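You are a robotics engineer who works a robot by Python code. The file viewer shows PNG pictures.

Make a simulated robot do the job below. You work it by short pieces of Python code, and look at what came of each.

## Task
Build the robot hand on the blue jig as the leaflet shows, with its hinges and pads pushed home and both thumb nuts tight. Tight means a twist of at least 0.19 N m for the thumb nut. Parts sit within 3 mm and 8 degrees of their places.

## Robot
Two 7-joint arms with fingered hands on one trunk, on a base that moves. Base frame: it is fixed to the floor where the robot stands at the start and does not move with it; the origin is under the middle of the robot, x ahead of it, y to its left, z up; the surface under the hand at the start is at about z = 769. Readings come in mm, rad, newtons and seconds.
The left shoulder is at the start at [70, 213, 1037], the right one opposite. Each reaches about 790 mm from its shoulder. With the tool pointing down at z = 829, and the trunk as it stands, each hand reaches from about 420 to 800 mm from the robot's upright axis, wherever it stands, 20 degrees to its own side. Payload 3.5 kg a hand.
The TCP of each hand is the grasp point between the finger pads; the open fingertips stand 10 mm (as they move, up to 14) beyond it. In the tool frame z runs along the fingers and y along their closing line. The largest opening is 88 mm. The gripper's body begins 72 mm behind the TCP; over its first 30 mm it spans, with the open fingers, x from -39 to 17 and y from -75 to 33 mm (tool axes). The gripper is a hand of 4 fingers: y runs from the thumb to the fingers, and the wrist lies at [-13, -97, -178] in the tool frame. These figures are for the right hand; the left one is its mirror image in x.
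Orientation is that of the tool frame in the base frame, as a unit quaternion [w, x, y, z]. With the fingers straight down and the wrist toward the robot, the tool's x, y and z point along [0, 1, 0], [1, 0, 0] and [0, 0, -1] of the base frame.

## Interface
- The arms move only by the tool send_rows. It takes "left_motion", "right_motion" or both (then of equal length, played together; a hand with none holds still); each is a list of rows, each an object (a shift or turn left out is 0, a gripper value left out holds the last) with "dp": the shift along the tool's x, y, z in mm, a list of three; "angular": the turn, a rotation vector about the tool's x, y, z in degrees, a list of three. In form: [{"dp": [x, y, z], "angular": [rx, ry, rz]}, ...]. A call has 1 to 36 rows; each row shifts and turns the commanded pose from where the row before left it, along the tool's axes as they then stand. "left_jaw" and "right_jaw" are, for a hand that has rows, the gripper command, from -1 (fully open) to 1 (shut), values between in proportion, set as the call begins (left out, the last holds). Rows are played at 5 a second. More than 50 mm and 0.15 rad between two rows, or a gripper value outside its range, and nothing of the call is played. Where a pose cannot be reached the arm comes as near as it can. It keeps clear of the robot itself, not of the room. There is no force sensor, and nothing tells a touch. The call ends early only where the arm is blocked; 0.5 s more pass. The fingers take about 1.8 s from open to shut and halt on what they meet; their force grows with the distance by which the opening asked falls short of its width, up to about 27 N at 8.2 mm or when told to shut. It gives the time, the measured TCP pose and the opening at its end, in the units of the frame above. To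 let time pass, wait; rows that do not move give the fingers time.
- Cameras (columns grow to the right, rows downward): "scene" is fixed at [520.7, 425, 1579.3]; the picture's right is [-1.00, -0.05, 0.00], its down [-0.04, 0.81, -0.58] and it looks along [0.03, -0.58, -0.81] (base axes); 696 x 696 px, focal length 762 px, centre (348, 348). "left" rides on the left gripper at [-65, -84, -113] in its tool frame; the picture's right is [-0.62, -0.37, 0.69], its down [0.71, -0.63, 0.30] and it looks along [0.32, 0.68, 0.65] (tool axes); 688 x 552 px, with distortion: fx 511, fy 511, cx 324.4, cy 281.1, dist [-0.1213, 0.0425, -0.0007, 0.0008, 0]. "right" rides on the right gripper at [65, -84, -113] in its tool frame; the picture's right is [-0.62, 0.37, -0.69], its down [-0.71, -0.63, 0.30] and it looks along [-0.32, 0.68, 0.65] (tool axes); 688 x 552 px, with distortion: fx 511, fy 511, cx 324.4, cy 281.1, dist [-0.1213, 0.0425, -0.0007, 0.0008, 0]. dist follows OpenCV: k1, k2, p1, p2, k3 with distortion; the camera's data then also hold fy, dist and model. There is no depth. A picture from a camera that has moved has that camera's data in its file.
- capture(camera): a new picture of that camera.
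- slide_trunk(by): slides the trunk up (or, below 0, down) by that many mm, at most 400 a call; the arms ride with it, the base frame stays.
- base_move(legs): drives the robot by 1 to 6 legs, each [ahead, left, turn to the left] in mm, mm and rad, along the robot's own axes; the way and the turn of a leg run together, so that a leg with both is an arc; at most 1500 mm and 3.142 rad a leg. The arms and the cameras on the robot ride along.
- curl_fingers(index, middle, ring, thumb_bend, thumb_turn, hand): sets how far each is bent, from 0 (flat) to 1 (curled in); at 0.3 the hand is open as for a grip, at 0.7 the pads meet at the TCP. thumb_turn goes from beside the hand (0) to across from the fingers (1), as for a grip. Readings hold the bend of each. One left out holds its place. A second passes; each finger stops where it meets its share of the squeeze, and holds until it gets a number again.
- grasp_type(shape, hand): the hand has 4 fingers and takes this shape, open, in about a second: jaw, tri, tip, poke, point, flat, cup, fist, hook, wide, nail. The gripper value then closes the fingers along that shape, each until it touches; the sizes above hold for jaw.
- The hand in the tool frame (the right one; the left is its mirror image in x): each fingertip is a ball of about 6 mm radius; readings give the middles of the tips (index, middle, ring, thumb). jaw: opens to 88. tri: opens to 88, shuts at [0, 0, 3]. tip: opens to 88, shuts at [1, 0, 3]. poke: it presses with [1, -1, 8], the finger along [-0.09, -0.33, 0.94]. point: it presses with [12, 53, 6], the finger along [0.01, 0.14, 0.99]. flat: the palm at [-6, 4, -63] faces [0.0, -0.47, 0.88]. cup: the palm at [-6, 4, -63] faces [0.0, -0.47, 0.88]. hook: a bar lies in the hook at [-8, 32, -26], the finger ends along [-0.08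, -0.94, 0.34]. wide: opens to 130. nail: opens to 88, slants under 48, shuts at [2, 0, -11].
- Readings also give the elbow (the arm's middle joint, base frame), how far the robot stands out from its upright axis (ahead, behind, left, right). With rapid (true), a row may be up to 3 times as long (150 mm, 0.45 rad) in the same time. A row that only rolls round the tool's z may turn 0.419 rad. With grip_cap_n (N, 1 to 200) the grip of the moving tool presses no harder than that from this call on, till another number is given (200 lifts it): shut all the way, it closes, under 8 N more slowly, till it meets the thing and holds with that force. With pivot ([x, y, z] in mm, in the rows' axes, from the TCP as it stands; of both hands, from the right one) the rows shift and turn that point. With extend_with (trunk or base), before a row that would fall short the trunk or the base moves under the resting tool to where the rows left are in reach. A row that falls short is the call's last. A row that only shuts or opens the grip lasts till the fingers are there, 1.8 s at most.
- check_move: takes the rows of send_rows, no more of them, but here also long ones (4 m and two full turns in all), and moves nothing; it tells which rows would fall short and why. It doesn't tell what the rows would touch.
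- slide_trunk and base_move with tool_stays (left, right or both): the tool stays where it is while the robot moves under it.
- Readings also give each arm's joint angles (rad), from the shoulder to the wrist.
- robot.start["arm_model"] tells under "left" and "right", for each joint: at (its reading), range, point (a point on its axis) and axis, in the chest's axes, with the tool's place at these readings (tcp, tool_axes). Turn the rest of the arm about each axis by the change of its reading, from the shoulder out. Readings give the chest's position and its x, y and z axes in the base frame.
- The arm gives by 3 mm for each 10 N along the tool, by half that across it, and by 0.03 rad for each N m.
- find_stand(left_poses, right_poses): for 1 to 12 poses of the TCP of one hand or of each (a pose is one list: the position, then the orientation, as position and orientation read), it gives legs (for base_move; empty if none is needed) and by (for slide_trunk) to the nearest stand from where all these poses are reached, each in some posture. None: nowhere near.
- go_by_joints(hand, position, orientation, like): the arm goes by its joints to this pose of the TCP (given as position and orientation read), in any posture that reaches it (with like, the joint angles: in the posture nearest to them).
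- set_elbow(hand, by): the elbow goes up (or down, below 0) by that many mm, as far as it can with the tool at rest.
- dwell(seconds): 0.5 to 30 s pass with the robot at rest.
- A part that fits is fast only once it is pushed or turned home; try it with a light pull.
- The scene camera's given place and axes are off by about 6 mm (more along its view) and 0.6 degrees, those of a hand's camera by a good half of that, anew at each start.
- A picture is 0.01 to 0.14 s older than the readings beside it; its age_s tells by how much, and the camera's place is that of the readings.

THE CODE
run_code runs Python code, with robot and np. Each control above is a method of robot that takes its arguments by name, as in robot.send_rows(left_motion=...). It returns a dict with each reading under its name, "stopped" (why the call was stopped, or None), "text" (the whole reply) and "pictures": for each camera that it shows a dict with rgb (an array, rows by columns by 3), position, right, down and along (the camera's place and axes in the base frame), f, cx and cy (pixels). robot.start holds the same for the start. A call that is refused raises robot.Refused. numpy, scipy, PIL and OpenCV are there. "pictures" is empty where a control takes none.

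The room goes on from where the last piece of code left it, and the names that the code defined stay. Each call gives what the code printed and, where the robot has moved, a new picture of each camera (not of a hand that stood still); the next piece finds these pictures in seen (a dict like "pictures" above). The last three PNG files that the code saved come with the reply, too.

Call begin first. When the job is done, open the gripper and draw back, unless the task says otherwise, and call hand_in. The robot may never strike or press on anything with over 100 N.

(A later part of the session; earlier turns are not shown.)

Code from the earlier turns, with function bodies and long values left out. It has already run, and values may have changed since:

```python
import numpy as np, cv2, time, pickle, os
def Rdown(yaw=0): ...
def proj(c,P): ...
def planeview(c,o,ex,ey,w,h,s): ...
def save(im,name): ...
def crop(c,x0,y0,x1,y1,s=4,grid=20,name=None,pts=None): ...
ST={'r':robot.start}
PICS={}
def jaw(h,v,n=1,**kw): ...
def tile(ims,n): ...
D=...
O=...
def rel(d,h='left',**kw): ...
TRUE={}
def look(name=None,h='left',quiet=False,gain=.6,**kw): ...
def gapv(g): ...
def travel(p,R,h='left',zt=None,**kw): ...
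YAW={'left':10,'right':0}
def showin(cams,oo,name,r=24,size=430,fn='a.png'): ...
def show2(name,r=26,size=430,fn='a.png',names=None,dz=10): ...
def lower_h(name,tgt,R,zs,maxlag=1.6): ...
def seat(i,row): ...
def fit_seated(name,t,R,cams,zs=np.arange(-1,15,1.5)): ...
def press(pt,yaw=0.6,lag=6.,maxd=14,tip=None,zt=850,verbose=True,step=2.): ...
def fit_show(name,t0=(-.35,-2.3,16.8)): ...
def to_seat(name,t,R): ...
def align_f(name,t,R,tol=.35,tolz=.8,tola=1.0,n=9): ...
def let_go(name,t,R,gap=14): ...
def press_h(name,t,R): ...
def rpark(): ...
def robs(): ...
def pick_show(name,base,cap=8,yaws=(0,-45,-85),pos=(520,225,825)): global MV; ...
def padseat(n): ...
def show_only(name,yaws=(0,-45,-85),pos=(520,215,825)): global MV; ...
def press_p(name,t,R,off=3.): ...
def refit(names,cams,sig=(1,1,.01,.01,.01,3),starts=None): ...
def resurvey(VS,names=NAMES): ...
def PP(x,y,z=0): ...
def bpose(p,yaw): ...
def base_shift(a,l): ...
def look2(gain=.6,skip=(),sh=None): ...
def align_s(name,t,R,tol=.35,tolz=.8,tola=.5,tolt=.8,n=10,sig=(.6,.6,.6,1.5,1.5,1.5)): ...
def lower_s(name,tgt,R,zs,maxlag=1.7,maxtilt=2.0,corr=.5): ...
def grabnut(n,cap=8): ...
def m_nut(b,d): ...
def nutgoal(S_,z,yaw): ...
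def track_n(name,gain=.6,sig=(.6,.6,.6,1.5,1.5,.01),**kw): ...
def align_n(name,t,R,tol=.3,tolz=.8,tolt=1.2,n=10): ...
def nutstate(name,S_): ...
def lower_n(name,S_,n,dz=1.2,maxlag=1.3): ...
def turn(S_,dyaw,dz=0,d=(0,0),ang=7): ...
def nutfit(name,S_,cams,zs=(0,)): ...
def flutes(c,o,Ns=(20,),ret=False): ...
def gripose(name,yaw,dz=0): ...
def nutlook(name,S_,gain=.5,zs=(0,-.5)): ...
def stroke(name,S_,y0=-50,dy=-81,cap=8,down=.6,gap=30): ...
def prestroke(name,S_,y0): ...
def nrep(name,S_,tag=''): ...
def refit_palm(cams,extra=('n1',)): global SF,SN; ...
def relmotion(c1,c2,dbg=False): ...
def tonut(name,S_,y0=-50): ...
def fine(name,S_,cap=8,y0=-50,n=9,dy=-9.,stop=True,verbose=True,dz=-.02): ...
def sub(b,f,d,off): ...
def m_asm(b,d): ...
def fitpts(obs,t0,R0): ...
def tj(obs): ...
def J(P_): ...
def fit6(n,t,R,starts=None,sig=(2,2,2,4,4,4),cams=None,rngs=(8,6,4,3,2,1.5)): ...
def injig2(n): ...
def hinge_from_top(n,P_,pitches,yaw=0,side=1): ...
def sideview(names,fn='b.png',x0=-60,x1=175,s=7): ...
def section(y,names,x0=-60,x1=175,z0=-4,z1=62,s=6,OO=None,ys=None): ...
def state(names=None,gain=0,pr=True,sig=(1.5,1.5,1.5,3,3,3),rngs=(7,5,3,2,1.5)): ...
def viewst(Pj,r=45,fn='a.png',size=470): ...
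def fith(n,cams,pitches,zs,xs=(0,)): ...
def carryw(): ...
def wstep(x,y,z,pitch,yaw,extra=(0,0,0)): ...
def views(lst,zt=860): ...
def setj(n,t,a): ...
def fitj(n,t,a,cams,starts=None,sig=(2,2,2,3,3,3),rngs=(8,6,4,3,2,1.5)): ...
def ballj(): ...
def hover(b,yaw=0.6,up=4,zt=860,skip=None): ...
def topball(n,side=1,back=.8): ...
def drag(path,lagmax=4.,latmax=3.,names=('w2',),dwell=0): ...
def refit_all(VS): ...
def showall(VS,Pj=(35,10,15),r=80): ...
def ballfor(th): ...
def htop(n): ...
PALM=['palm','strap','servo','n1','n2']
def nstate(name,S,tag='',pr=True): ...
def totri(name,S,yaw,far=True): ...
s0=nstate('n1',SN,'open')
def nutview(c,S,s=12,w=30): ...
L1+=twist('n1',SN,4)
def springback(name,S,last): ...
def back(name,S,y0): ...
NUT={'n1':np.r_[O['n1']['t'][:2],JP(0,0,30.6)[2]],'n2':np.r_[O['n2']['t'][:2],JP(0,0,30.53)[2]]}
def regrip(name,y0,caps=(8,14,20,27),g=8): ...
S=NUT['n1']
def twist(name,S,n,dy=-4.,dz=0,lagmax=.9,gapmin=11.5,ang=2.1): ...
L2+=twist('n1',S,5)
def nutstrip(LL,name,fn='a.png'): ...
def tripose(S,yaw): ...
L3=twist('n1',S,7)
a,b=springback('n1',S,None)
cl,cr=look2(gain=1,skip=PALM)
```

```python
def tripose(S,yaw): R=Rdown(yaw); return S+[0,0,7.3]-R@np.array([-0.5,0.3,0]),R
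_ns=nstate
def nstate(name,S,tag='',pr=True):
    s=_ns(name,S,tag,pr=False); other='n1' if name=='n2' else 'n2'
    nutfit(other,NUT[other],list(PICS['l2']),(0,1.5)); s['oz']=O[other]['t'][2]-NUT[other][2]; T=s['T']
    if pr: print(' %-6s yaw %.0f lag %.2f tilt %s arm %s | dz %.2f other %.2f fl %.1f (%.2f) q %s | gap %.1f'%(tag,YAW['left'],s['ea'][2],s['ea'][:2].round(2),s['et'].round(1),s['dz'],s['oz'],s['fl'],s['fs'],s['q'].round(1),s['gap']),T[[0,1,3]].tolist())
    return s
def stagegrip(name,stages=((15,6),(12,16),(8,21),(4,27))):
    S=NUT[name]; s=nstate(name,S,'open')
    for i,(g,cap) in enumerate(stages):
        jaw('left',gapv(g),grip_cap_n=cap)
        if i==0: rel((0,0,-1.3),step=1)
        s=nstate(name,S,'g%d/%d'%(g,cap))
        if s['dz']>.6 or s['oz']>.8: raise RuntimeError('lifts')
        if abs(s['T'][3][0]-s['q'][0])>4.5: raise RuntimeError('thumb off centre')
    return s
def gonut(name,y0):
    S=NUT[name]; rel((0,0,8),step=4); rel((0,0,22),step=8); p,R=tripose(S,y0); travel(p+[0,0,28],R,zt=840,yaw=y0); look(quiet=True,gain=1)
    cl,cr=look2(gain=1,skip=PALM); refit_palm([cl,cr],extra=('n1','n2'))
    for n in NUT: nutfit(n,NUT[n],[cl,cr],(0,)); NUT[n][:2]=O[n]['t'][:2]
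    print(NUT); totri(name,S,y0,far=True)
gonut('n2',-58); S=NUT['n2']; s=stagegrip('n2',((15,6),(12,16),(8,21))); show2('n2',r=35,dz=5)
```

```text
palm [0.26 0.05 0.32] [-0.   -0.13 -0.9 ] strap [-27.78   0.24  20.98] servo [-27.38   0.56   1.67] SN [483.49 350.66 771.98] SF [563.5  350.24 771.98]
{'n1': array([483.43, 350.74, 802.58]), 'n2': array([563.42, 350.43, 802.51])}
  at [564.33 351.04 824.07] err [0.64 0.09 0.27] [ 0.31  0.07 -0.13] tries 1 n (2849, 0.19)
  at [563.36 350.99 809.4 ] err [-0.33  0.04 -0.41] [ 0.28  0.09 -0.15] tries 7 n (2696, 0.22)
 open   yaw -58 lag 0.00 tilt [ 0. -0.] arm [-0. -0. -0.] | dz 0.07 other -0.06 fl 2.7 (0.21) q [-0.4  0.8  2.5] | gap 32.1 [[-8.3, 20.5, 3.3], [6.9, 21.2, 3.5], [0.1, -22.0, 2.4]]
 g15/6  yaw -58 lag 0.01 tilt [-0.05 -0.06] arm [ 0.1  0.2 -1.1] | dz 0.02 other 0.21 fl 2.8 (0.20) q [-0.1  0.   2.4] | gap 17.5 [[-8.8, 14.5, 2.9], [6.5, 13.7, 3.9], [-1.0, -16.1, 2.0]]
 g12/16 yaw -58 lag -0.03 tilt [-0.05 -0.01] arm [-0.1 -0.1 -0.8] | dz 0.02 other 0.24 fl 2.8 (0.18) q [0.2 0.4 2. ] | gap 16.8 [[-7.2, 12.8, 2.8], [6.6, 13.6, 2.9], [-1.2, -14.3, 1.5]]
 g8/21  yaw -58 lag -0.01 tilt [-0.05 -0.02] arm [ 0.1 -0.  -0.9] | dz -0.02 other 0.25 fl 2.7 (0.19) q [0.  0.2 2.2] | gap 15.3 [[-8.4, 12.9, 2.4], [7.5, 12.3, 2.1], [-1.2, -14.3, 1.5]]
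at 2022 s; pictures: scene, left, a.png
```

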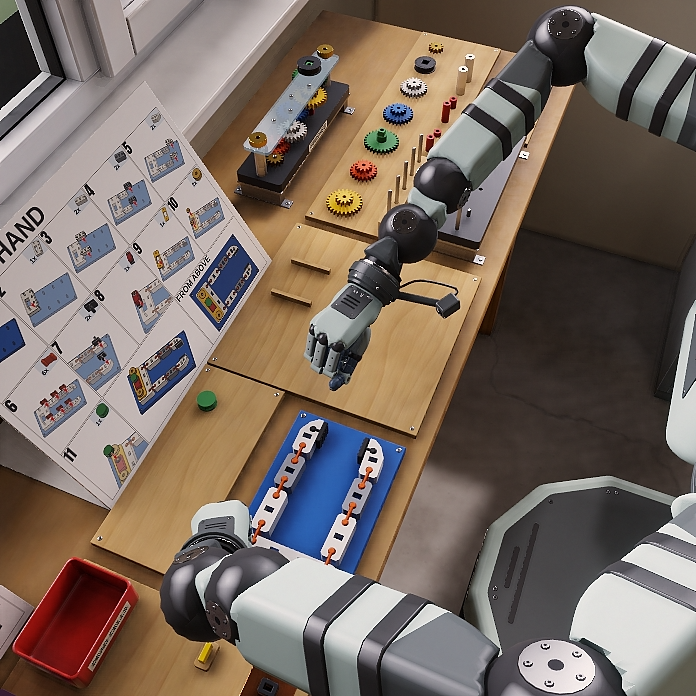

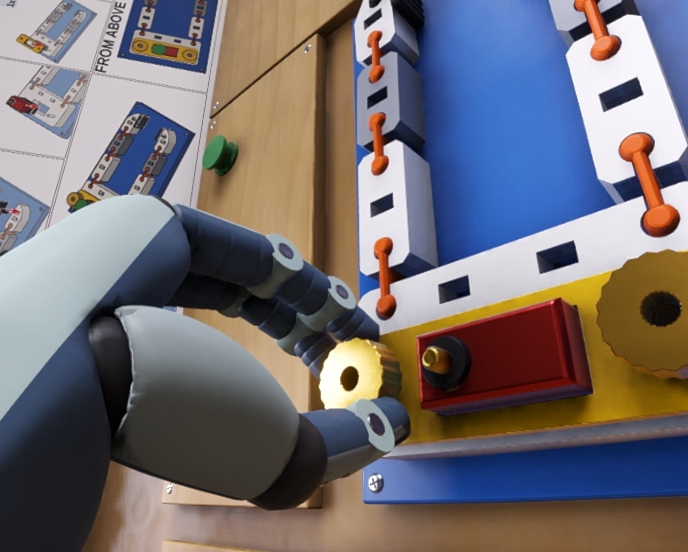

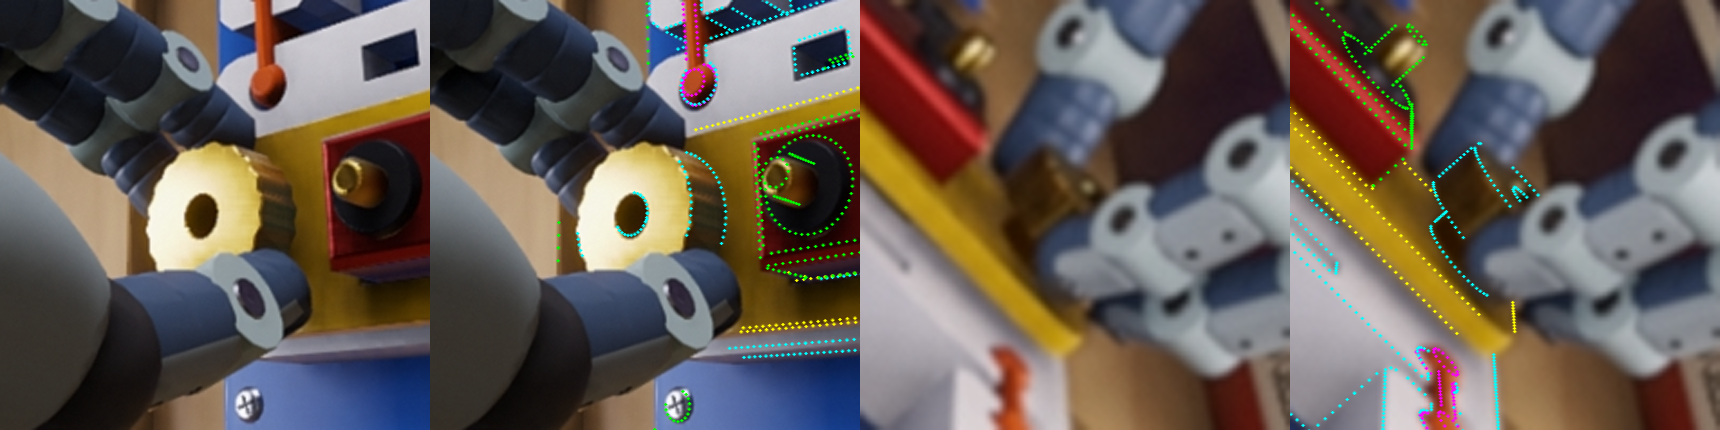

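```python
def twist(name,S,n,dy=-4.,dz=0,lagmax=1.1,gapmin=8,ang=2.1,fb=0.):
    out=[]; d=(0,0)
    for i in range(n):
        turn(S,dy,dz,d=d,ang=ang); s=nstate(name,S); out.append(s); T=s['T']
        d=tuple((s['true'][1]@np.array([np.clip(fb*(s['q'][0]-0.0),-.5,.5),0,0]))[:2])
        bad=[k for k,v in dict(lift=s['dz']>.6,other=s['oz']>.9,thumb=abs(T[3][0]-s['q'][0])>5.,gap=s['gap']<gapmin,side=np.hypot(*s['et'][:2])>2.8,high=abs(s['q'][2]-2.5)>2.5,lag=abs(s['ea'][2])>lagmax).items() if v]
        if bad: print(' STOP',bad); break
    return out
M1=twist('n2',S,6)
```

```text
yaw -62 lag 0.14 tilt [-0.26 -0.03] arm [-0.3  0.6 -1.1] | dz 0.07 other 0.03 fl 3.4 (0.17) q [ 0.3 -0.   2.3] | gap 14.9 [[-8.4, 12.9, 2.4], [7.5, 12.3, 2.1], [-2.6, -13.4, 1.5]]
        yaw -66 lag 0.14 tilt [-0.41  0.06] arm [ 0.1  1.2 -0.6] | dz 0.06 other 0.14 fl 3.0 (0.19) q [-0.  -0.4  1.8] | gap 15.5 [[-8.4, 12.9, 2.4], [7.5, 12.3, 2.1], [-3.0, -13.5, 1.3]]
        yaw -70 lag 0.17 tilt [0.02 0.01] arm [-0.3  1.  -0.4] | dz -0.04 other 0.18 fl 2.1 (0.21) q [ 0.6 -0.1  1.7] | gap 15.5 [[-8.4, 12.9, 2.4], [7.5, 12.3, 2.7], [-3.0, -13.5, 1.3]]
        yaw -74 lag 0.57 tilt [-0.13  0.08] arm [-0.7  1.  -0.5] | dz 0.03 other 0.17 fl 1.4 (0.22) q [ 0.9 -0.1  1.7] | gap 15.5 [[-8.4, 12.9, 2.4], [7.5, 12.3, 2.7], [-3.0, -13.5, 1.3]]
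        yaw -78 lag 0.37 tilt [-0.31  0.22] arm [-1.1  1.2 -0.3] | dz 0.03 other 0.28 fl 0.9 (0.19) q [ 1.4 -0.3  1.5] | gap 15.8 [[-6.5, 12.6, 3.0], [7.5, 12.3, 2.7], [-3.0, -13.5, 1.3]]
        yaw -82 lag 0.48 tilt [-0.46  0.03] arm [-0.6  1.  -0.7] | dz 0.14 other 0.24 fl 14.5 (0.17) q [ 1.  -0.1  1.8] | gap 14.4 [[-6.9, 12.8, 2.3], [7.1, 12.9, 2.4], [-3.0, -13.5, 1.3]]
at 2026 s; pictures: scene, left
```

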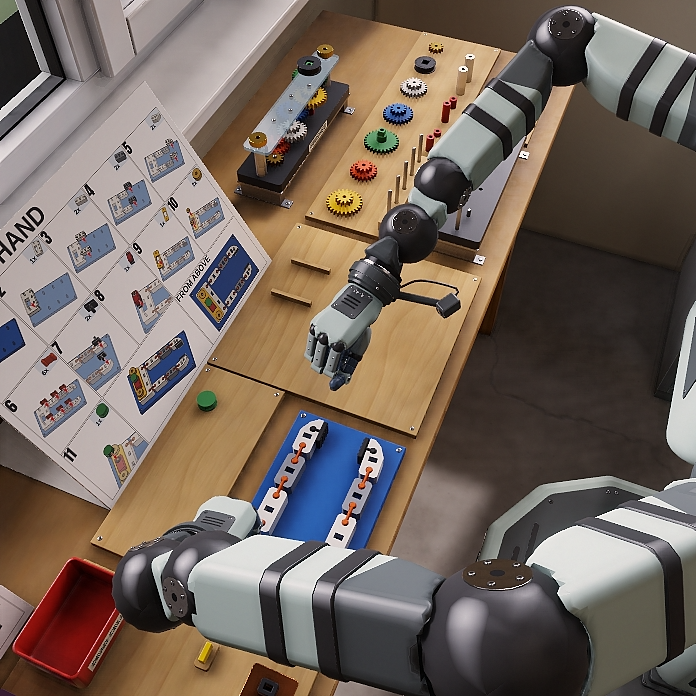

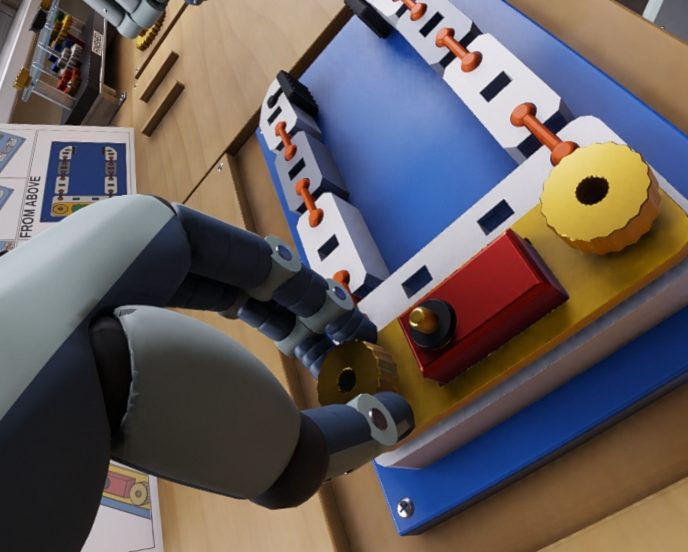

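```python
M1+=twist('n2',S,5,fb=.3)
```

```text
yaw -86 lag 0.39 tilt [-0.15  0.07] arm [-0.7  0.9 -0.7] | dz 0.07 other 0.24 fl 11.7 (0.17) q [ 1.2 -0.1  1.9] | gap 14.3 [[-6.9, 12.8, 2.3], [7.1, 12.9, 2.4], [-3.0, -13.5, 1.3]]
        yaw -90 lag -0.19 tilt [-0.3  -0.02] arm [ 1.2  5.  -0.8] | dz 0.34 other 0.28 fl 1.8 (0.08) q [-1.8 -4.5  1.7] | gap 10.5 [[-7.3, 8.9, 2.2], [7.7, 7.3, 0.5], [10.5, 4.4, -6.7]]
 STOP ['thumb', 'side']
at 2028 s; pictures: scene, left
```

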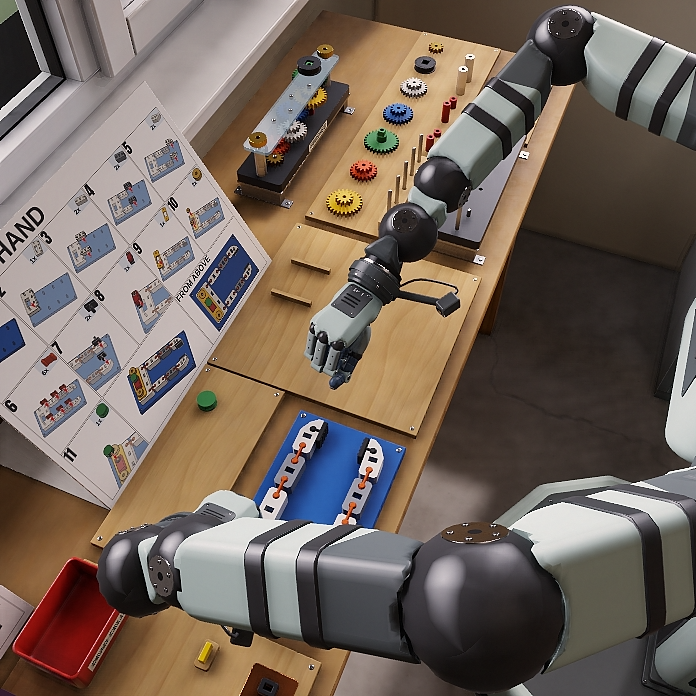

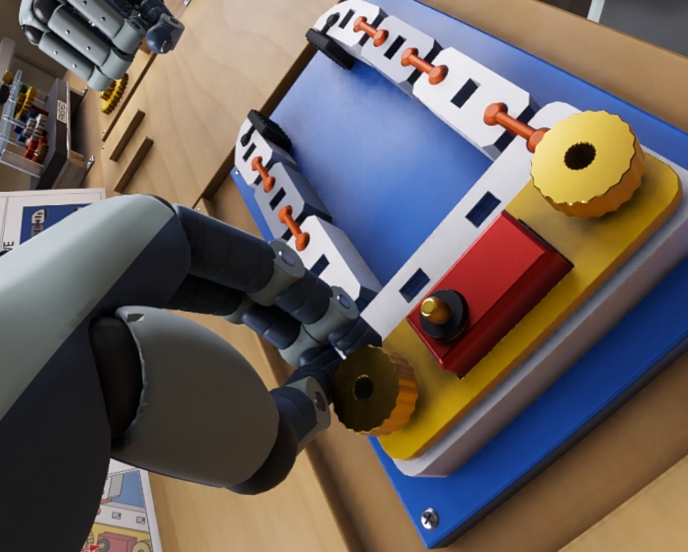

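```python
R=TRUE['left'][1]; rel(R@np.array([1.8,4.0,0]),step=1); s=nstate('n2',S,'unload'); rel(R@np.array([1.2,4.5,0]),step=1.5); s=nstate('n2',S,'unload')
print(ST['r']['left_bend']); show2('n2',r=35,dz=5)
```

```text
unload yaw -90 lag -0.40 tilt [-0.23 -0.57] arm [ 3.5  4.1 -3.6] | dz 0.36 other 0.25 fl 2.4 (0.07) q [-5.9 -7.6  4.5] | gap 5.1 [[-6.8, 8.5, 2.2], [6.7, 7.4, 3.1], [7.0, 2.0, -3.0]]
 unload yaw -90 lag -0.52 tilt [-0.2  -0.77] arm [ 4.9  5.7 -5.4] | dz 0.45 other 0.24 fl 3.1 (0.08) q [ -8.4 -13.7   6.2] | gap 8.2 [[-7.0, 10.3, 3.1], [6.7, 9.8, 3.2], [3.8, -4.0, -0.4]]
[0.66, 0.67, 0.95, 0.66, 1.0]
at 2030 s; pictures: scene, left, a.png
```

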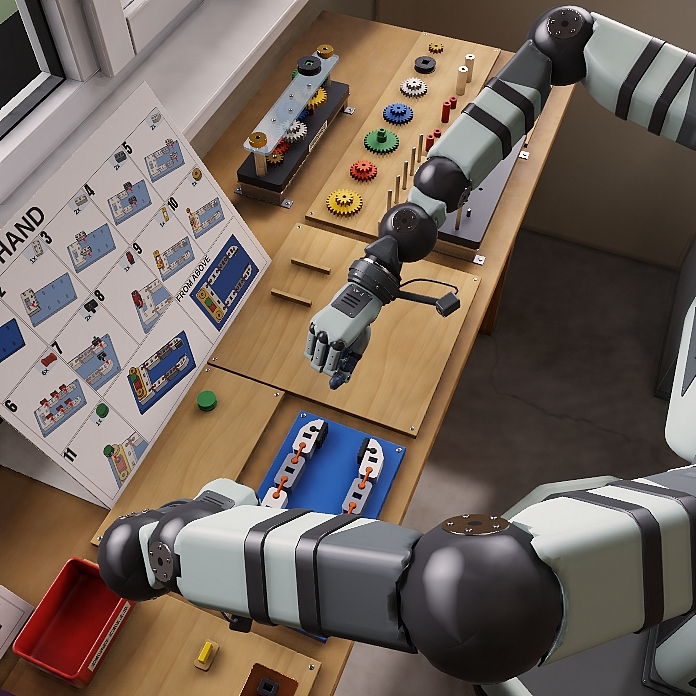

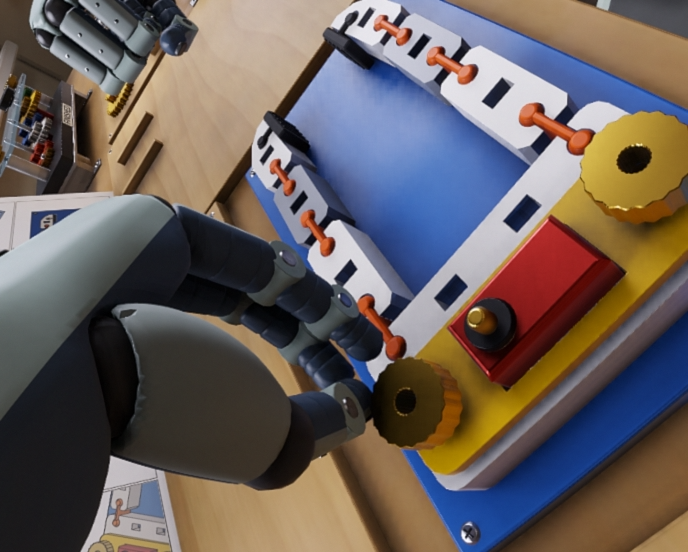

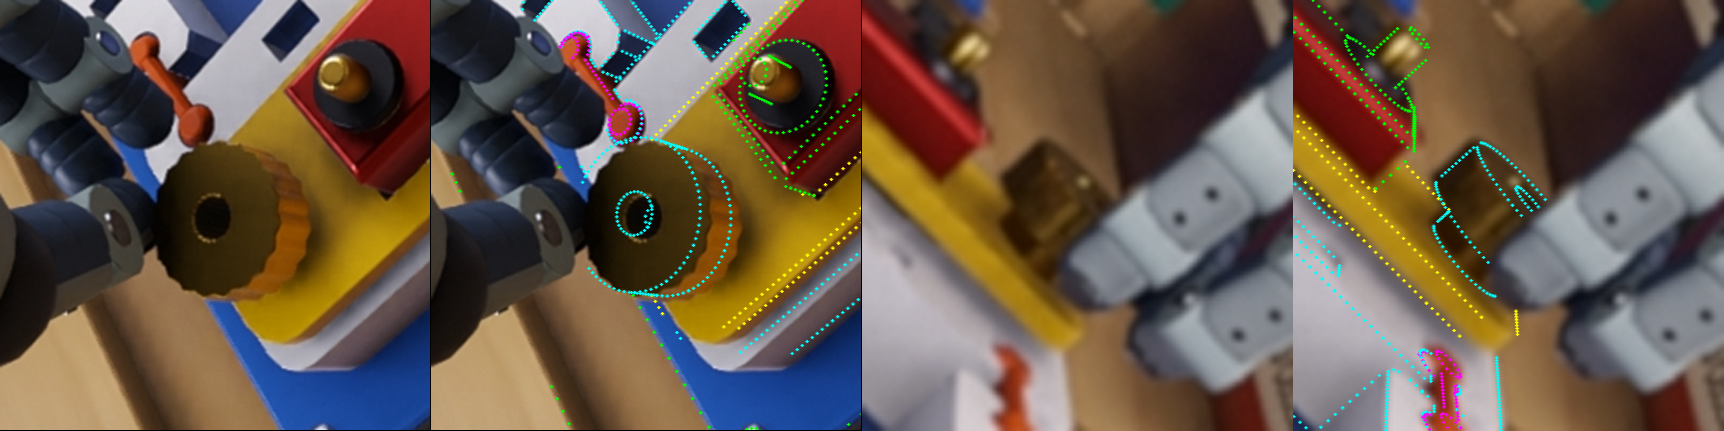

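```python
for d in [(6,3,-2),(6,2,-2),(6,1,-1.5)]:
    rel(R@np.array(d,float),step=3); s=nstate('n2',S,'unload')
show2('n2',r=40,dz=5)
```

```text
unload yaw -90 lag -0.65 tilt [-0.29 -0.84] arm [ 5.4  7.  -5. ] | dz 0.50 other 0.23 fl 1.3 (0.10) q [-15.1 -18.    7.6] | gap 8.3 [[-7.0, 10.3, 3.1], [6.7, 9.8, 3.2], [-2.1, -7.1, 2.0]]
 unload yaw -90 lag -0.46 tilt [-0.26 -0.42] arm [ 2.1  6.5 -2.6] | dz 0.52 other 0.55 fl 1.5 (0.10) q [-17.7 -19.4   7.3] | gap 11.7 [[-7.0, 10.3, 3.1], [6.7, 9.8, 3.2], [-3.8, -17.7, 3.1]]
 unload yaw -90 lag 0.15 tilt [-0.19 -0.14] arm [0.4 0.1 0.7] | dz 0.16 other 0.10 fl 10.9 (0.15) q [-22.2 -14.6   5.9] | gap 9.3 [[-7.0, 10.3, 3.1], [6.7, 9.8, 3.2], [1.2, -11.3, 2.9]]
at 2034 s; pictures: scene, left, a.png
```

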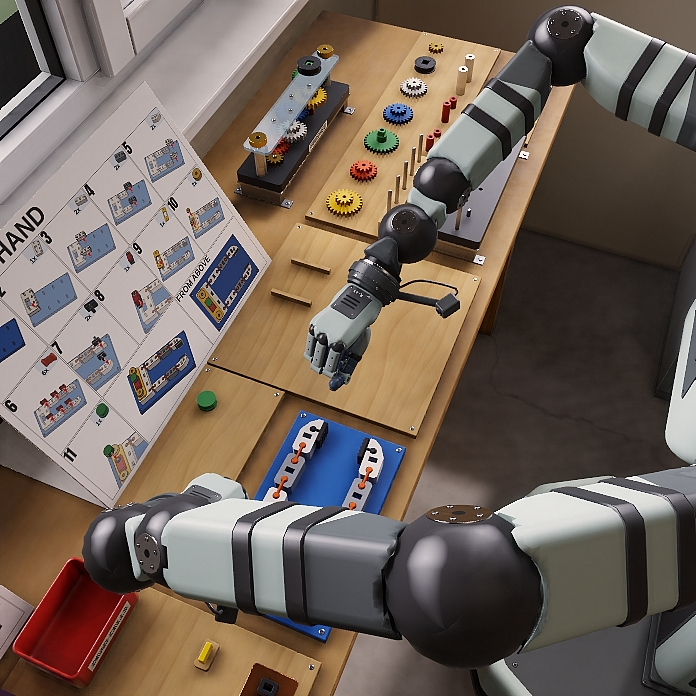

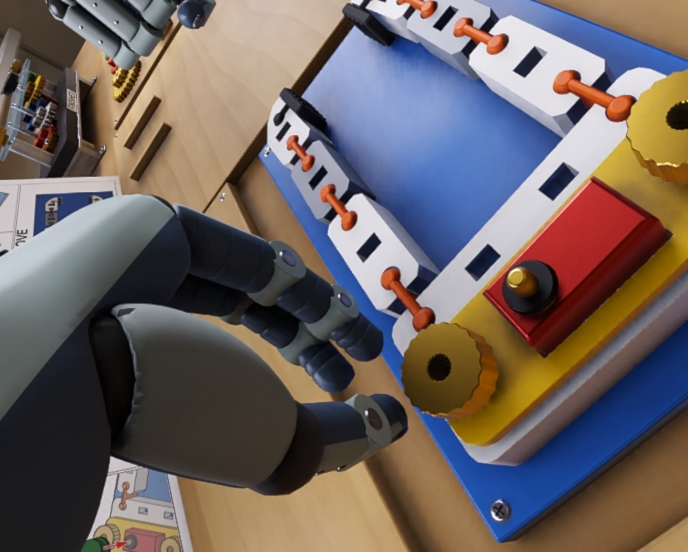

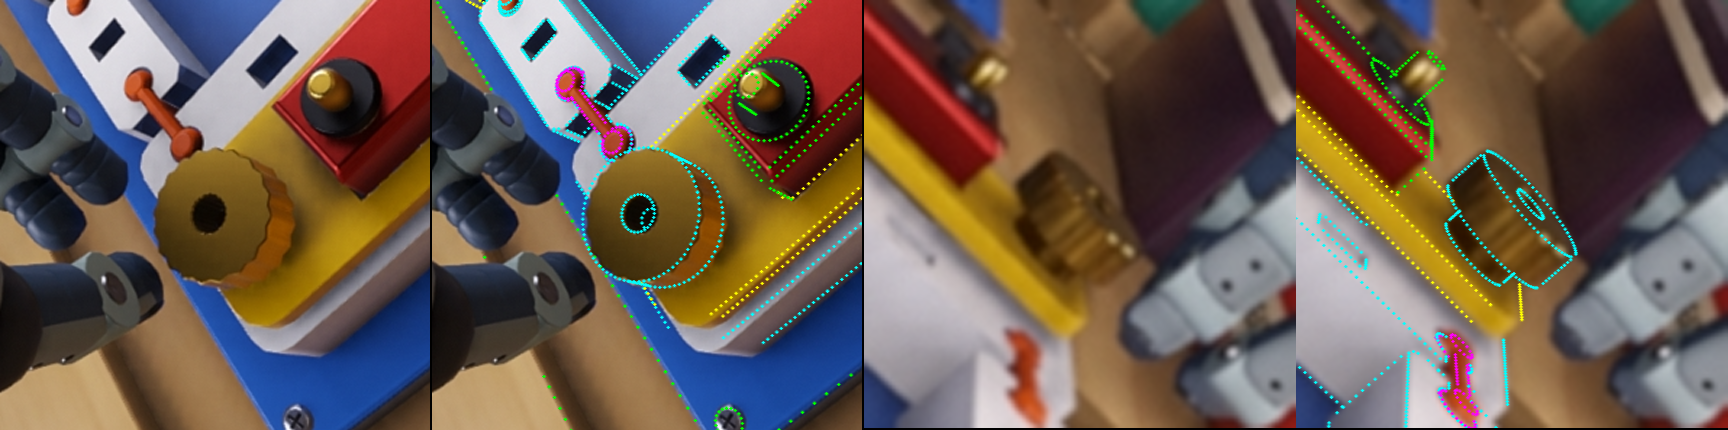

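```python
rel((0,0,20),step=6); jaw('left',gapv(30),grip_cap_n=8)
for nm,LL in (('L1',L1),('L2',L2),('L3',L3),('M1',M1)):
    print(nm); prev=None
    for s_ in LL:
        r=s_['r']; j=np.array(r['left_joint angles']); print('  %.0f t %.1f'%(s_['yaw'],r['t']),j.round(2).tolist(),'d',(None if prev is None else (j-prev).round(2).tolist()),'bend',r['left_bend'],'chest',r['chest position'][2]); prev=j
```

```text
L1
  -76 t 1968.5 [2.42, 1.24, 0.53, 1.76, 0.83, -0.68, -2.29] d None bend [0.63, 0.65, 1.0, 0.61, 1.0] chest 1036.5
  -80 t 1969.1 [2.4, 1.2, 0.52, 1.73, 0.82, -0.73, -2.35] d [-0.01, -0.04, -0.01, -0.03, -0.01, -0.05, -0.06] bend [0.63, 0.66, 1.0, 0.61, 1.0] chest 1036.6
  -84 t 1969.7 [2.39, 1.17, 0.51, 1.71, 0.82, -0.78, -2.41] d [-0.02, -0.04, -0.01, -0.02, -0.01, -0.05, -0.06] bend [0.63, 0.66, 1.0, 0.61, 1.0] chest 1036.6
  -88 t 1970.3 [2.37, 1.11, 0.49, 1.68, 0.81, -0.83, -2.47] d [-0.02, -0.05, -0.02, -0.03, -0.0, -0.05, -0.06] bend [0.63, 0.66, 1.0, 0.61, 1.0] chest 1036.5
  -92 t 1971.2 [2.36, 1.08, 0.48, 1.65, 0.8, -0.88, -2.54] d [-0.01, -0.04, -0.02, -0.03, -0.01, -0.05, -0.07] bend [0.63, 0.65, 1.0, 0.62, 1.0] chest 1036.6
  -96 t 1972.1 [2.34, 1.03, 0.46, 1.63, 0.8, -0.92, -2.59] d [-0.01, -0.05, -0.02, -0.02, -0.01, -0.04, -0.06] bend [0.63, 0.64, 1.0, 0.61, 1.0] chest 1036.6
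  -100 t 1972.9 [2.33, 0.99, 0.44, 1.6, 0.79, -0.98, -2.65] d [-0.02, -0.04, -0.02, -0.03, -0.01, -0.05, -0.06] bend [0.63, 0.65, 1.0, 0.62, 1.0] chest 1036.5
  -104 t 1973.7 [2.32, 0.94, 0.42, 1.58, 0.78, -1.01, -2.72] d [-0.01, -0.04, -0.02, -0.02, -0.01, -0.04, -0.06] bend [0.63, 0.65, 1.0, 0.61, 1.0] chest 1036.6
  -108 t 1974.4 [2.31, 0.9, 0.39, 1.56, 0.77, -1.06, -2.78] d [-0.01, -0.05, -0.03, -0.02, -0.01, -0.04, -0.06] bend [0.63, 0.65, 1.0, 0.61, 1.0] chest 1036.6
  -112 t 1975.2 [2.31, 0.83, 0.31, 1.55, 0.69, -1.11, -2.8] d [0.0, -0.06, -0.08, -0.01, -0.08, -0.06, -0.03] bend [0.63, 0.65, 1.0, 0.61, 1.0] chest 1035.7
  -116 t 1976.1 [2.32, 0.77, 0.25, 1.54, 0.61, -1.15, -2.82] d [0.0, -0.06, -0.07, -0.01, -0.08, -0.04, -0.02] bend [0.63, 0.64, 1.0, 0.61, 1.0] chest 1036.2
  -120 t 1976.9 [2.32, 0.71, 0.18, 1.54, 0.53, -1.19, -2.83] d [0.0, -0.06, -0.06, -0.0, -0.08, -0.04, -0.01] bend [0.63, 0.63, 1.0, 0.62, 1.0] chest 1036.2
  -124 t 1977.7 [2.33, 0.65, 0.12, 1.54, 0.43, -1.22, -2.83] d [0.01, -0.06, -0.07, 0.0, -0.1, -0.03, 0.0] bend [0.63, 0.63, 1.0, 0.61, 1.0] chest 1035.8
L2
  -74 t 1990.1 [2.61, 1.11, 0.16, 1.81, 0.52, -0.72, -2.13] d None bend [0.64, 0.64, 1.0, 0.62, 1.0] chest 1038.0
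  -78 t 1993.8 [2.58, 1.08, 0.17, 1.78, 0.5, -0.77, -2.18] d [-0.03, -0.03, 0.01, -0.03, -0.02, -0.05, -0.05] bend [0.64, 0.64, 1.0, 0.62, 1.0] chest 1038.8
  -82 t 1994.6 [2.55, 1.04, 0.17, 1.75, 0.48, -0.82, -2.22] d [-0.03, -0.04, 0.0, -0.03, -0.02, -0.05, -0.05] bend [0.64, 0.64, 1.0, 0.62, 1.0] chest 1038.7
  -86 t 1995.3 [2.52, 1.0, 0.17, 1.72, 0.46, -0.88, -2.27] d [-0.03, -0.04, 0.0, -0.03, -0.02, -0.05, -0.05] bend [0.63, 0.64, 1.0, 0.62, 1.0] chest 1037.1
  -90 t 1995.9 [2.49, 0.96, 0.17, 1.7, 0.45, -0.92, -2.33] d [-0.03, -0.04, 0.0, -0.03, -0.02, -0.05, -0.05] bend [0.63, 0.64, 1.0, 0.62, 1.0] chest 1037.1
  -94 t 1996.5 [2.46, 0.93, 0.16, 1.68, 0.43, -0.97, -2.38] d [-0.02, -0.04, -0.01, -0.02, -0.02, -0.04, -0.05] bend [0.64, 0.64, 1.0, 0.62, 1.0] chest 1037.1
L3
  -74 t 2004.1 [2.61, 1.11, 0.17, 1.8, 0.52, -0.72, -2.13] d None bend [0.64, 0.64, 1.0, 0.63, 1.0] chest 1037.6
  -78 t 2005.0 [2.58, 1.08, 0.17, 1.78, 0.51, -0.76, -2.18] d [-0.02, -0.03, 0.0, -0.02, -0.01, -0.04, -0.05] bend [0.63, 0.63, 1.0, 0.63, 1.0] chest 1037.6
  -82 t 2005.8 [2.55, 1.04, 0.17, 1.76, 0.5, -0.82, -2.23] d [-0.03, -0.04, 0.0, -0.03, -0.02, -0.06, -0.05] bend [0.63, 0.63, 1.0, 0.63, 1.0] chest 1037.6
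  -86 t 2006.5 [2.53, 1.01, 0.17, 1.74, 0.48, -0.86, -2.28] d [-0.03, -0.03, -0.0, -0.02, -0.02, -0.04, -0.05] bend [0.64, 0.63, 1.0, 0.64, 1.0] chest 1037.6
  -90 t 2007.3 [2.5, 0.97, 0.17, 1.7, 0.46, -0.92, -2.34] d [-0.03, -0.04, -0.0, -0.03, -0.01, -0.06, -0.05] bend [0.63, 0.63, 1.0, 0.64, 1.0] chest 1037.6
  -94 t 2008.0 [2.47, 0.94, 0.16, 1.68, 0.45, -0.96, -2.38] d [-0.03, -0.03, -0.0, -0.02, -0.02, -0.04, -0.04] bend [0.64, 0.63, 1.0, 0.64, 1.0] chest 1037.6
  -98 t 2008.7 [2.45, 0.9, 0.16, 1.66, 0.43, -1.0, -2.44] d [-0.02, -0.04, -0.01, -0.02, -0.01, -0.04, -0.05] bend [0.63, 0.63, 1.0, 0.64, 1.0] chest 1036.9
M1
  -62 t 2022.6 [2.33, 0.99, 0.38, 1.58, 0.38, -0.69, -1.87] d None bend [0.64, 0.64, 1.0, 0.61, 1.0] chest 1036.2
  -66 t 2023.3 [2.3, 0.96, 0.38, 1.54, 0.36, -0.75, -1.91] d [-0.03, -0.03, -0.0, -0.04, -0.02, -0.06, -0.04] bend [0.64, 0.65, 1.0, 0.61, 1.0] chest 1036.2
  -70 t 2024.2 [2.29, 0.93, 0.37, 1.51, 0.34, -0.8, -1.96] d [-0.01, -0.03, -0.01, -0.03, -0.01, -0.06, -0.05] bend [0.64, 0.65, 1.0, 0.61, 1.0] chest 1036.2
  -74 t 2024.8 [2.27, 0.9, 0.36, 1.48, 0.33, -0.86, -2.0] d [-0.02, -0.03, -0.01, -0.03, -0.02, -0.05, -0.04] bend [0.64, 0.65, 1.0, 0.61, 1.0] chest 1036.2
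  -78 t 2025.6 [2.25, 0.87, 0.35, 1.44, 0.3, -0.92, -2.05] d [-0.02, -0.03, -0.01, -0.04, -0.02, -0.07, -0.05] bend [0.64, 0.65, 1.0, 0.61, 1.0] chest 1035.4
  -82 t 2026.3 [2.23, 0.84, 0.34, 1.4, 0.28, -0.98, -2.09] d [-0.02, -0.03, -0.01, -0.03, -0.02, -0.06, -0.04] bend [0.64, 0.64, 1.0, 0.62, 1.0] chest 1035.4
  -86 t 2027.0 [2.21, 0.81, 0.32, 1.37, 0.27, -1.03, -2.14] d [-0.02, -0.03, -0.02, -0.03, -0.02, -0.05, -0.04] bend [0.63, 0.64, 1.0, 0.62, 1.0] chest 1035.4
  -90 t 2027.9 [2.19, 0.78, 0.31, 1.34, 0.24, -1.09, -2.18] d [-0.02, -0.03, -0.01, -0.04, -0.03, -0.06, -0.04] bend [0.69, 0.7, 1.0, 0.78, 1.0] chest 1035.7
at 2036 s; pictures: scene, left
```

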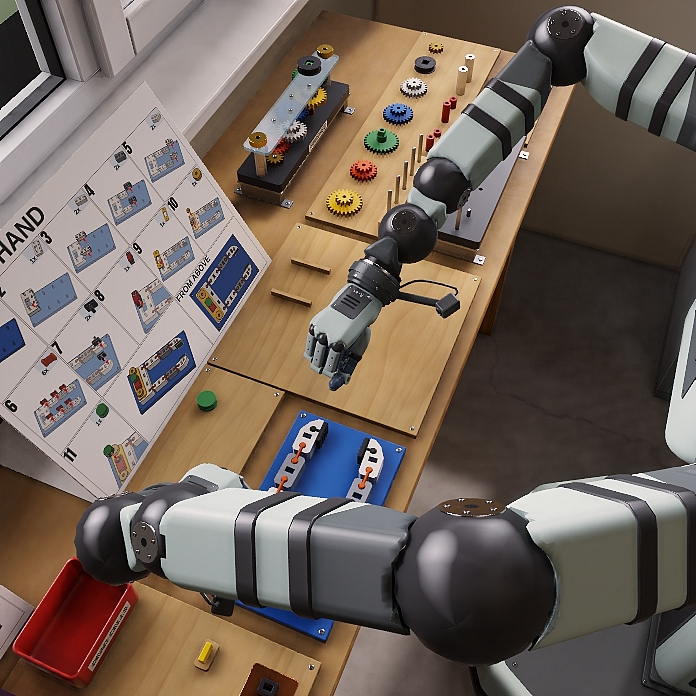

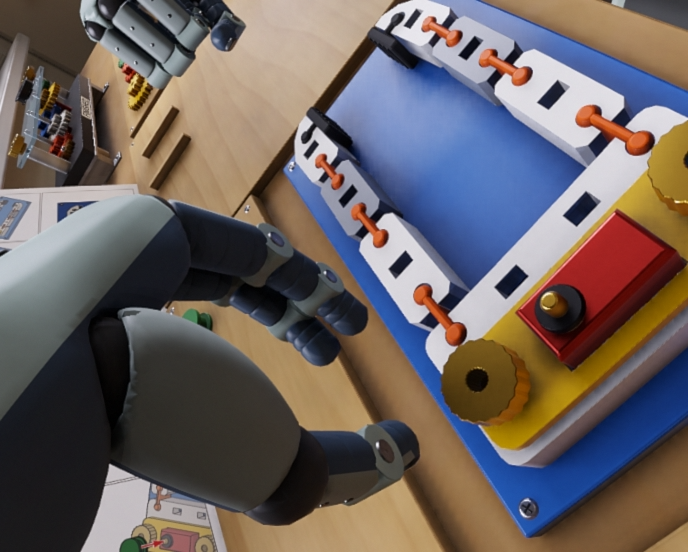

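```python
def handstrip(LL,box=(300,290,430,460),s=1.75):
    ims=[]
    for s_ in LL:
        im=crop(s_['cl'],*box,s,grid=0); im=np.clip((im/255.)**.7*255,0,255).astype(np.uint8); cv2.putText(im,'%.0f %.1f'%(s_['yaw'],s_['fl']),(4,14),0,.5,(255,255,255),1)
        for x in range(0,im.shape[1],35): im[::7,x]=(0,255,0)
        for y in range(0,im.shape[0],35): im[y,::7]=(0,255,0)
        ims.append(im)
    while len(ims)<8: ims.append(ims[0]*0)
    return ims
save(tile(handstrip(M1)+handstrip(L2)+handstrip(L3)+handstrip(L1[:8]),8),'a.png')
```

```text
at 2036 s; pictures: a.png
```

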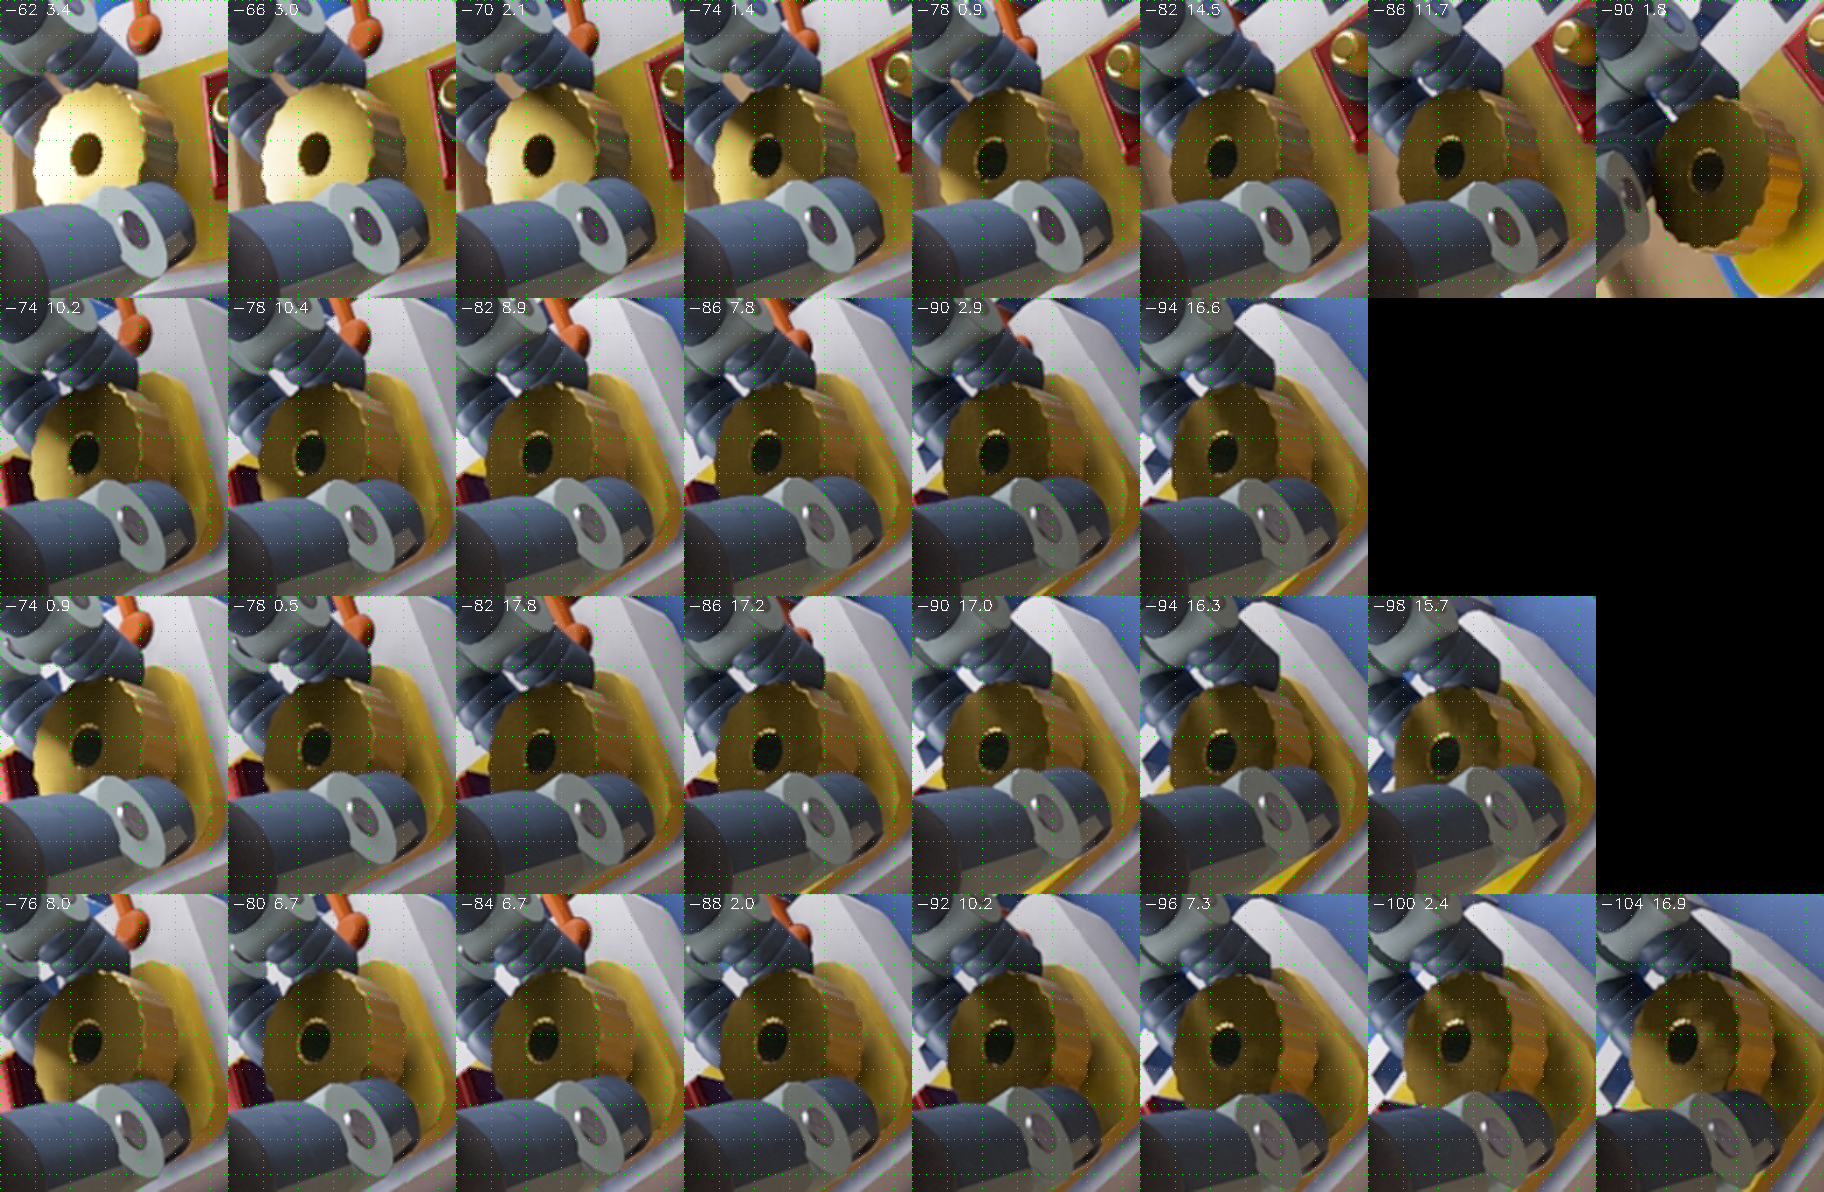

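```python
p,R=tripose(NUT['n2'],-60); travel(p+[0,0,28],R,zt=840,yaw=-60); look(quiet=True,gain=1,skip=PALM)
cl,cr=look2(gain=1,skip=PALM)
def check(cams,names=('palm','strap','servo','w1','w2','g1','h2','h4')):
    for n in names:
        t,a=injig2(n); fitj(n,t,a,cams,sig=(.7,.7,.7,1,1,1.5),rngs=(4,3,2,1.5))
    for n in NUT: nutfit(n,NUT[n],cams,(0,1)); NUT[n][:2]=O[n]['t'][:2]; print('  ',n,J(O[n]['t']).round(2),'flute %.1f'%(flutes(cams[0],O[n])[0]%18))
check([cl,cr]); S=NUT['n2']
totri('n2',S,-60,far=True); s=stagegrip('n2',((15,6),(12,16))); M2=twist('n2',S,5); a,b=springback('n2',S,None)
```

```text
palm [[0.22, -0.04, 0.28], [0.13, -0.25, 0.72]] (519, 647)
  strap [[-27.78, -0.62, 20.94], [0.03, 0.23, 0.35]] (303, 475)
  servo [[-27.81, 0.41, 1.91], [1.48, 0.67, 0.89]] (260, 551)
  w1   [[41.24, -41.99, 0.19], [-0.59, 0.13, -0.95]] (360, 448)
  w2   [[41.14, 42.35, 0.29], [0.04, 0.09, -0.44]] (421, 507)
  g1   [[93.91, 41.93, 0.24], [0.09, 0.07, -1.98]] (330, 440)
  h2   [[12.61, -41.33, -0.42], [0.46, 0.08, 1.56]] (66, 180)
  h4   [[12.62, 42.39, -0.29], [0.88, -0.41, 1.22]] (75, 191)
   n1 [-27.04 -40.19  30.47] flute 15.7
   n2 [-27.01  39.54  30.64] flute 10.1
  at [563.28 351.92 823.59] err [ 0.43  0.32 -0.22] [-0.03  0.06 -0.11] tries 2 n (2834, 0.2)
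  at [562.97 351.25 810.04] err [ 0.12 -0.35  0.23] [-0.05  0.06 -0.12] tries 4 n (2649, 0.23)
 open   yaw -60 lag 0.00 tilt [ 0. -0.] arm [-0. -0. -0.] | dz 0.13 other 0.09 fl 11.1 (0.16) q [-0.3 -0.2  3.1] | gap 29.2 [[-7.3, 21.0, 3.0], [6.8, 21.0, 2.8], [0.3, -21.4, 2.4]]
 g15/6  yaw -60 lag 0.00 tilt [ 0.01 -0.08] arm [-0.1 -0.2 -0.7] | dz 0.09 other 0.17 fl 11.2 (0.24) q [-0.2  0.1  2.6] | gap 18.4 [[-8.2, 14.3, 3.6], [6.5, 13.7, 1.9], [0.0, -15.3, 1.4]]
 g12/16 yaw -60 lag 0.01 tilt [-0.01 -0.  ] arm [-0.5 -0.6 -0.5] | dz 0.13 other 0.14 fl 11.0 (0.22) q [0.2 0.6 2.3] | gap 16.3 [[-8.2, 14.3, 3.6], [8.4, 12.7, 3.1], [-0.3, -14.5, 3.1]]
        yaw -64 lag 0.19 tilt [-0.25  0.07] arm [ 0.1  0.  -0.3] | dz 0.19 other 0.24 fl 9.5 (0.20) q [-0.2  0.4  2. ] | gap 16.1 [[-6.9, 14.2, 2.7], [8.4, 12.7, 3.1], [-0.3, -14.5, 3.1]]
        yaw -68 lag 0.28 tilt [-0.4  -0.04] arm [ 0.2  0.  -0.4] | dz 0.28 other 0.16 fl 9.8 (0.24) q [-0.4  0.2  2. ] | gap 16.1 [[-6.9, 14.2, 2.7], [8.4, 12.7, 3.1], [-1.3, -13.6, 2.4]]
        yaw -72 lag 0.52 tilt [-0.1  -0.05] arm [-0.4  0.1 -0.4] | dz 0.28 other 0.06 fl 10.4 (0.21) q [0.3 0.1 2. ] | gap 16.1 [[-6.9, 14.2, 2.7], [8.8, 12.9, 3.2], [-1.3, -13.6, 2.4]]
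        yaw -76 lag 0.42 tilt [-0.26  0.03] arm [-1.3 -0.6 -0.3] | dz 0.15 other 0.21 fl 10.2 (0.16) q [1.4 0.5 2. ] | gap 16.4 [[-6.9, 14.2, 2.7], [9.0, 13.6, 3.1], [-1.3, -13.6, 2.4]]
        yaw -80 lag 0.14 tilt [-0.05 -0.08] arm [-1.3  0.3  0.1] | dz 0.44 other 0.29 fl 9.7 (0.18) q [1.2 0.2 1.4] | gap 16.7 [[-7.0, 12.8, 2.7], [8.2, 13.8, 2.9], [-1.3, -13.6, 2.4]]
 open   yaw -80 lag 0.09 tilt [-0.11 -0.07] arm [-0.5 -0.5  1. ] | dz 0.31 other 0.03 fl 9.0 (0.21) q [0.6 0.9 0.6] | gap 31.1 [[-6.6, 21.1, 2.4], [7.9, 20.7, 2.9], [-0.3, -22.1, 1.9]]
  spring-back: located [ 0.06 -0.01  0.05] shift [-0.84  0.8  -0.91] flow [array([ 0.5 ,  1.1 , -0.85, -0.05,  0.01, -0.03]), array([0.04, 0.02, 0.05, 0.  , 0.01, 0.  ]), np.int64(57)] readings [-0.01 -0.11  0.  ] joints [0.   0.   0.   0.01 0.   0.   0.  ]
at 2050 s; pictures: scene, left
```

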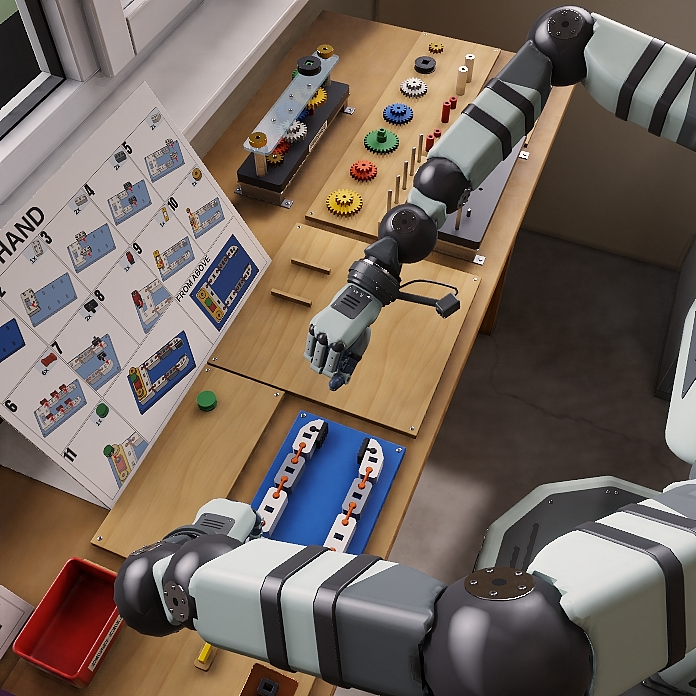

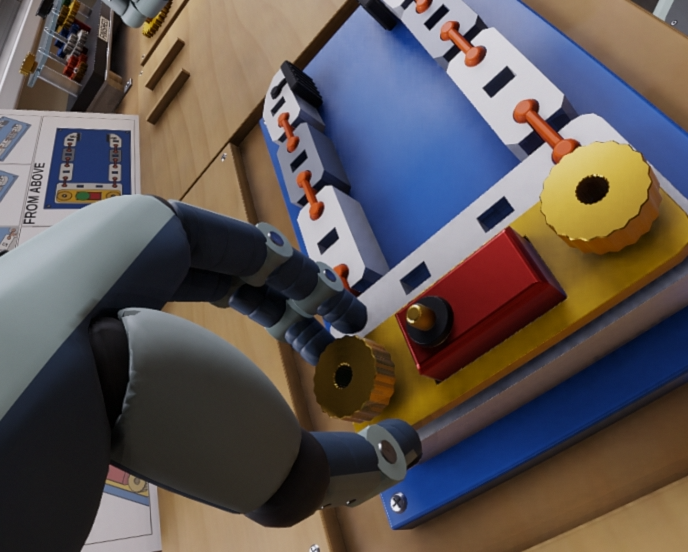

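```python
def nuttex(s_,sc=14,w=26):
    p,R=s_['true']; Sx=p+R@s_['q']-[0,0,4.3]; im=planeview(s_['cl'],Sx+[0,0,D['nH']],[0,-1,0],[-1,0,0],w,w,sc).astype(np.float32).mean(2)
    g=np.log(im+5); hp=cv2.GaussianBlur(g,(0,0),1.5)-cv2.GaussianBlur(g,(0,0),12); o=np.clip(128+hp*2500,0,255).astype(np.uint8); o=np.dstack([o]*3).copy()
    cv2.putText(o,'%.0f fl %.1f'%(s_['yaw'],s_['fl']),(4,16),0,.5,(255,0,0),1); return o
save(tile([nuttex(x) for x in M1[:5]]+[nuttex(x) for x in M2[:5]]+[nuttex(x) for x in (L1[0],L1[2],L1[7],L1[9],L1[11])]+[nuttex(x) for x in (L2[0],L2[2],L3[0],L3[2],L3[6])],5),'a.png')
```

```text
at 2050 s; pictures: a.png
```

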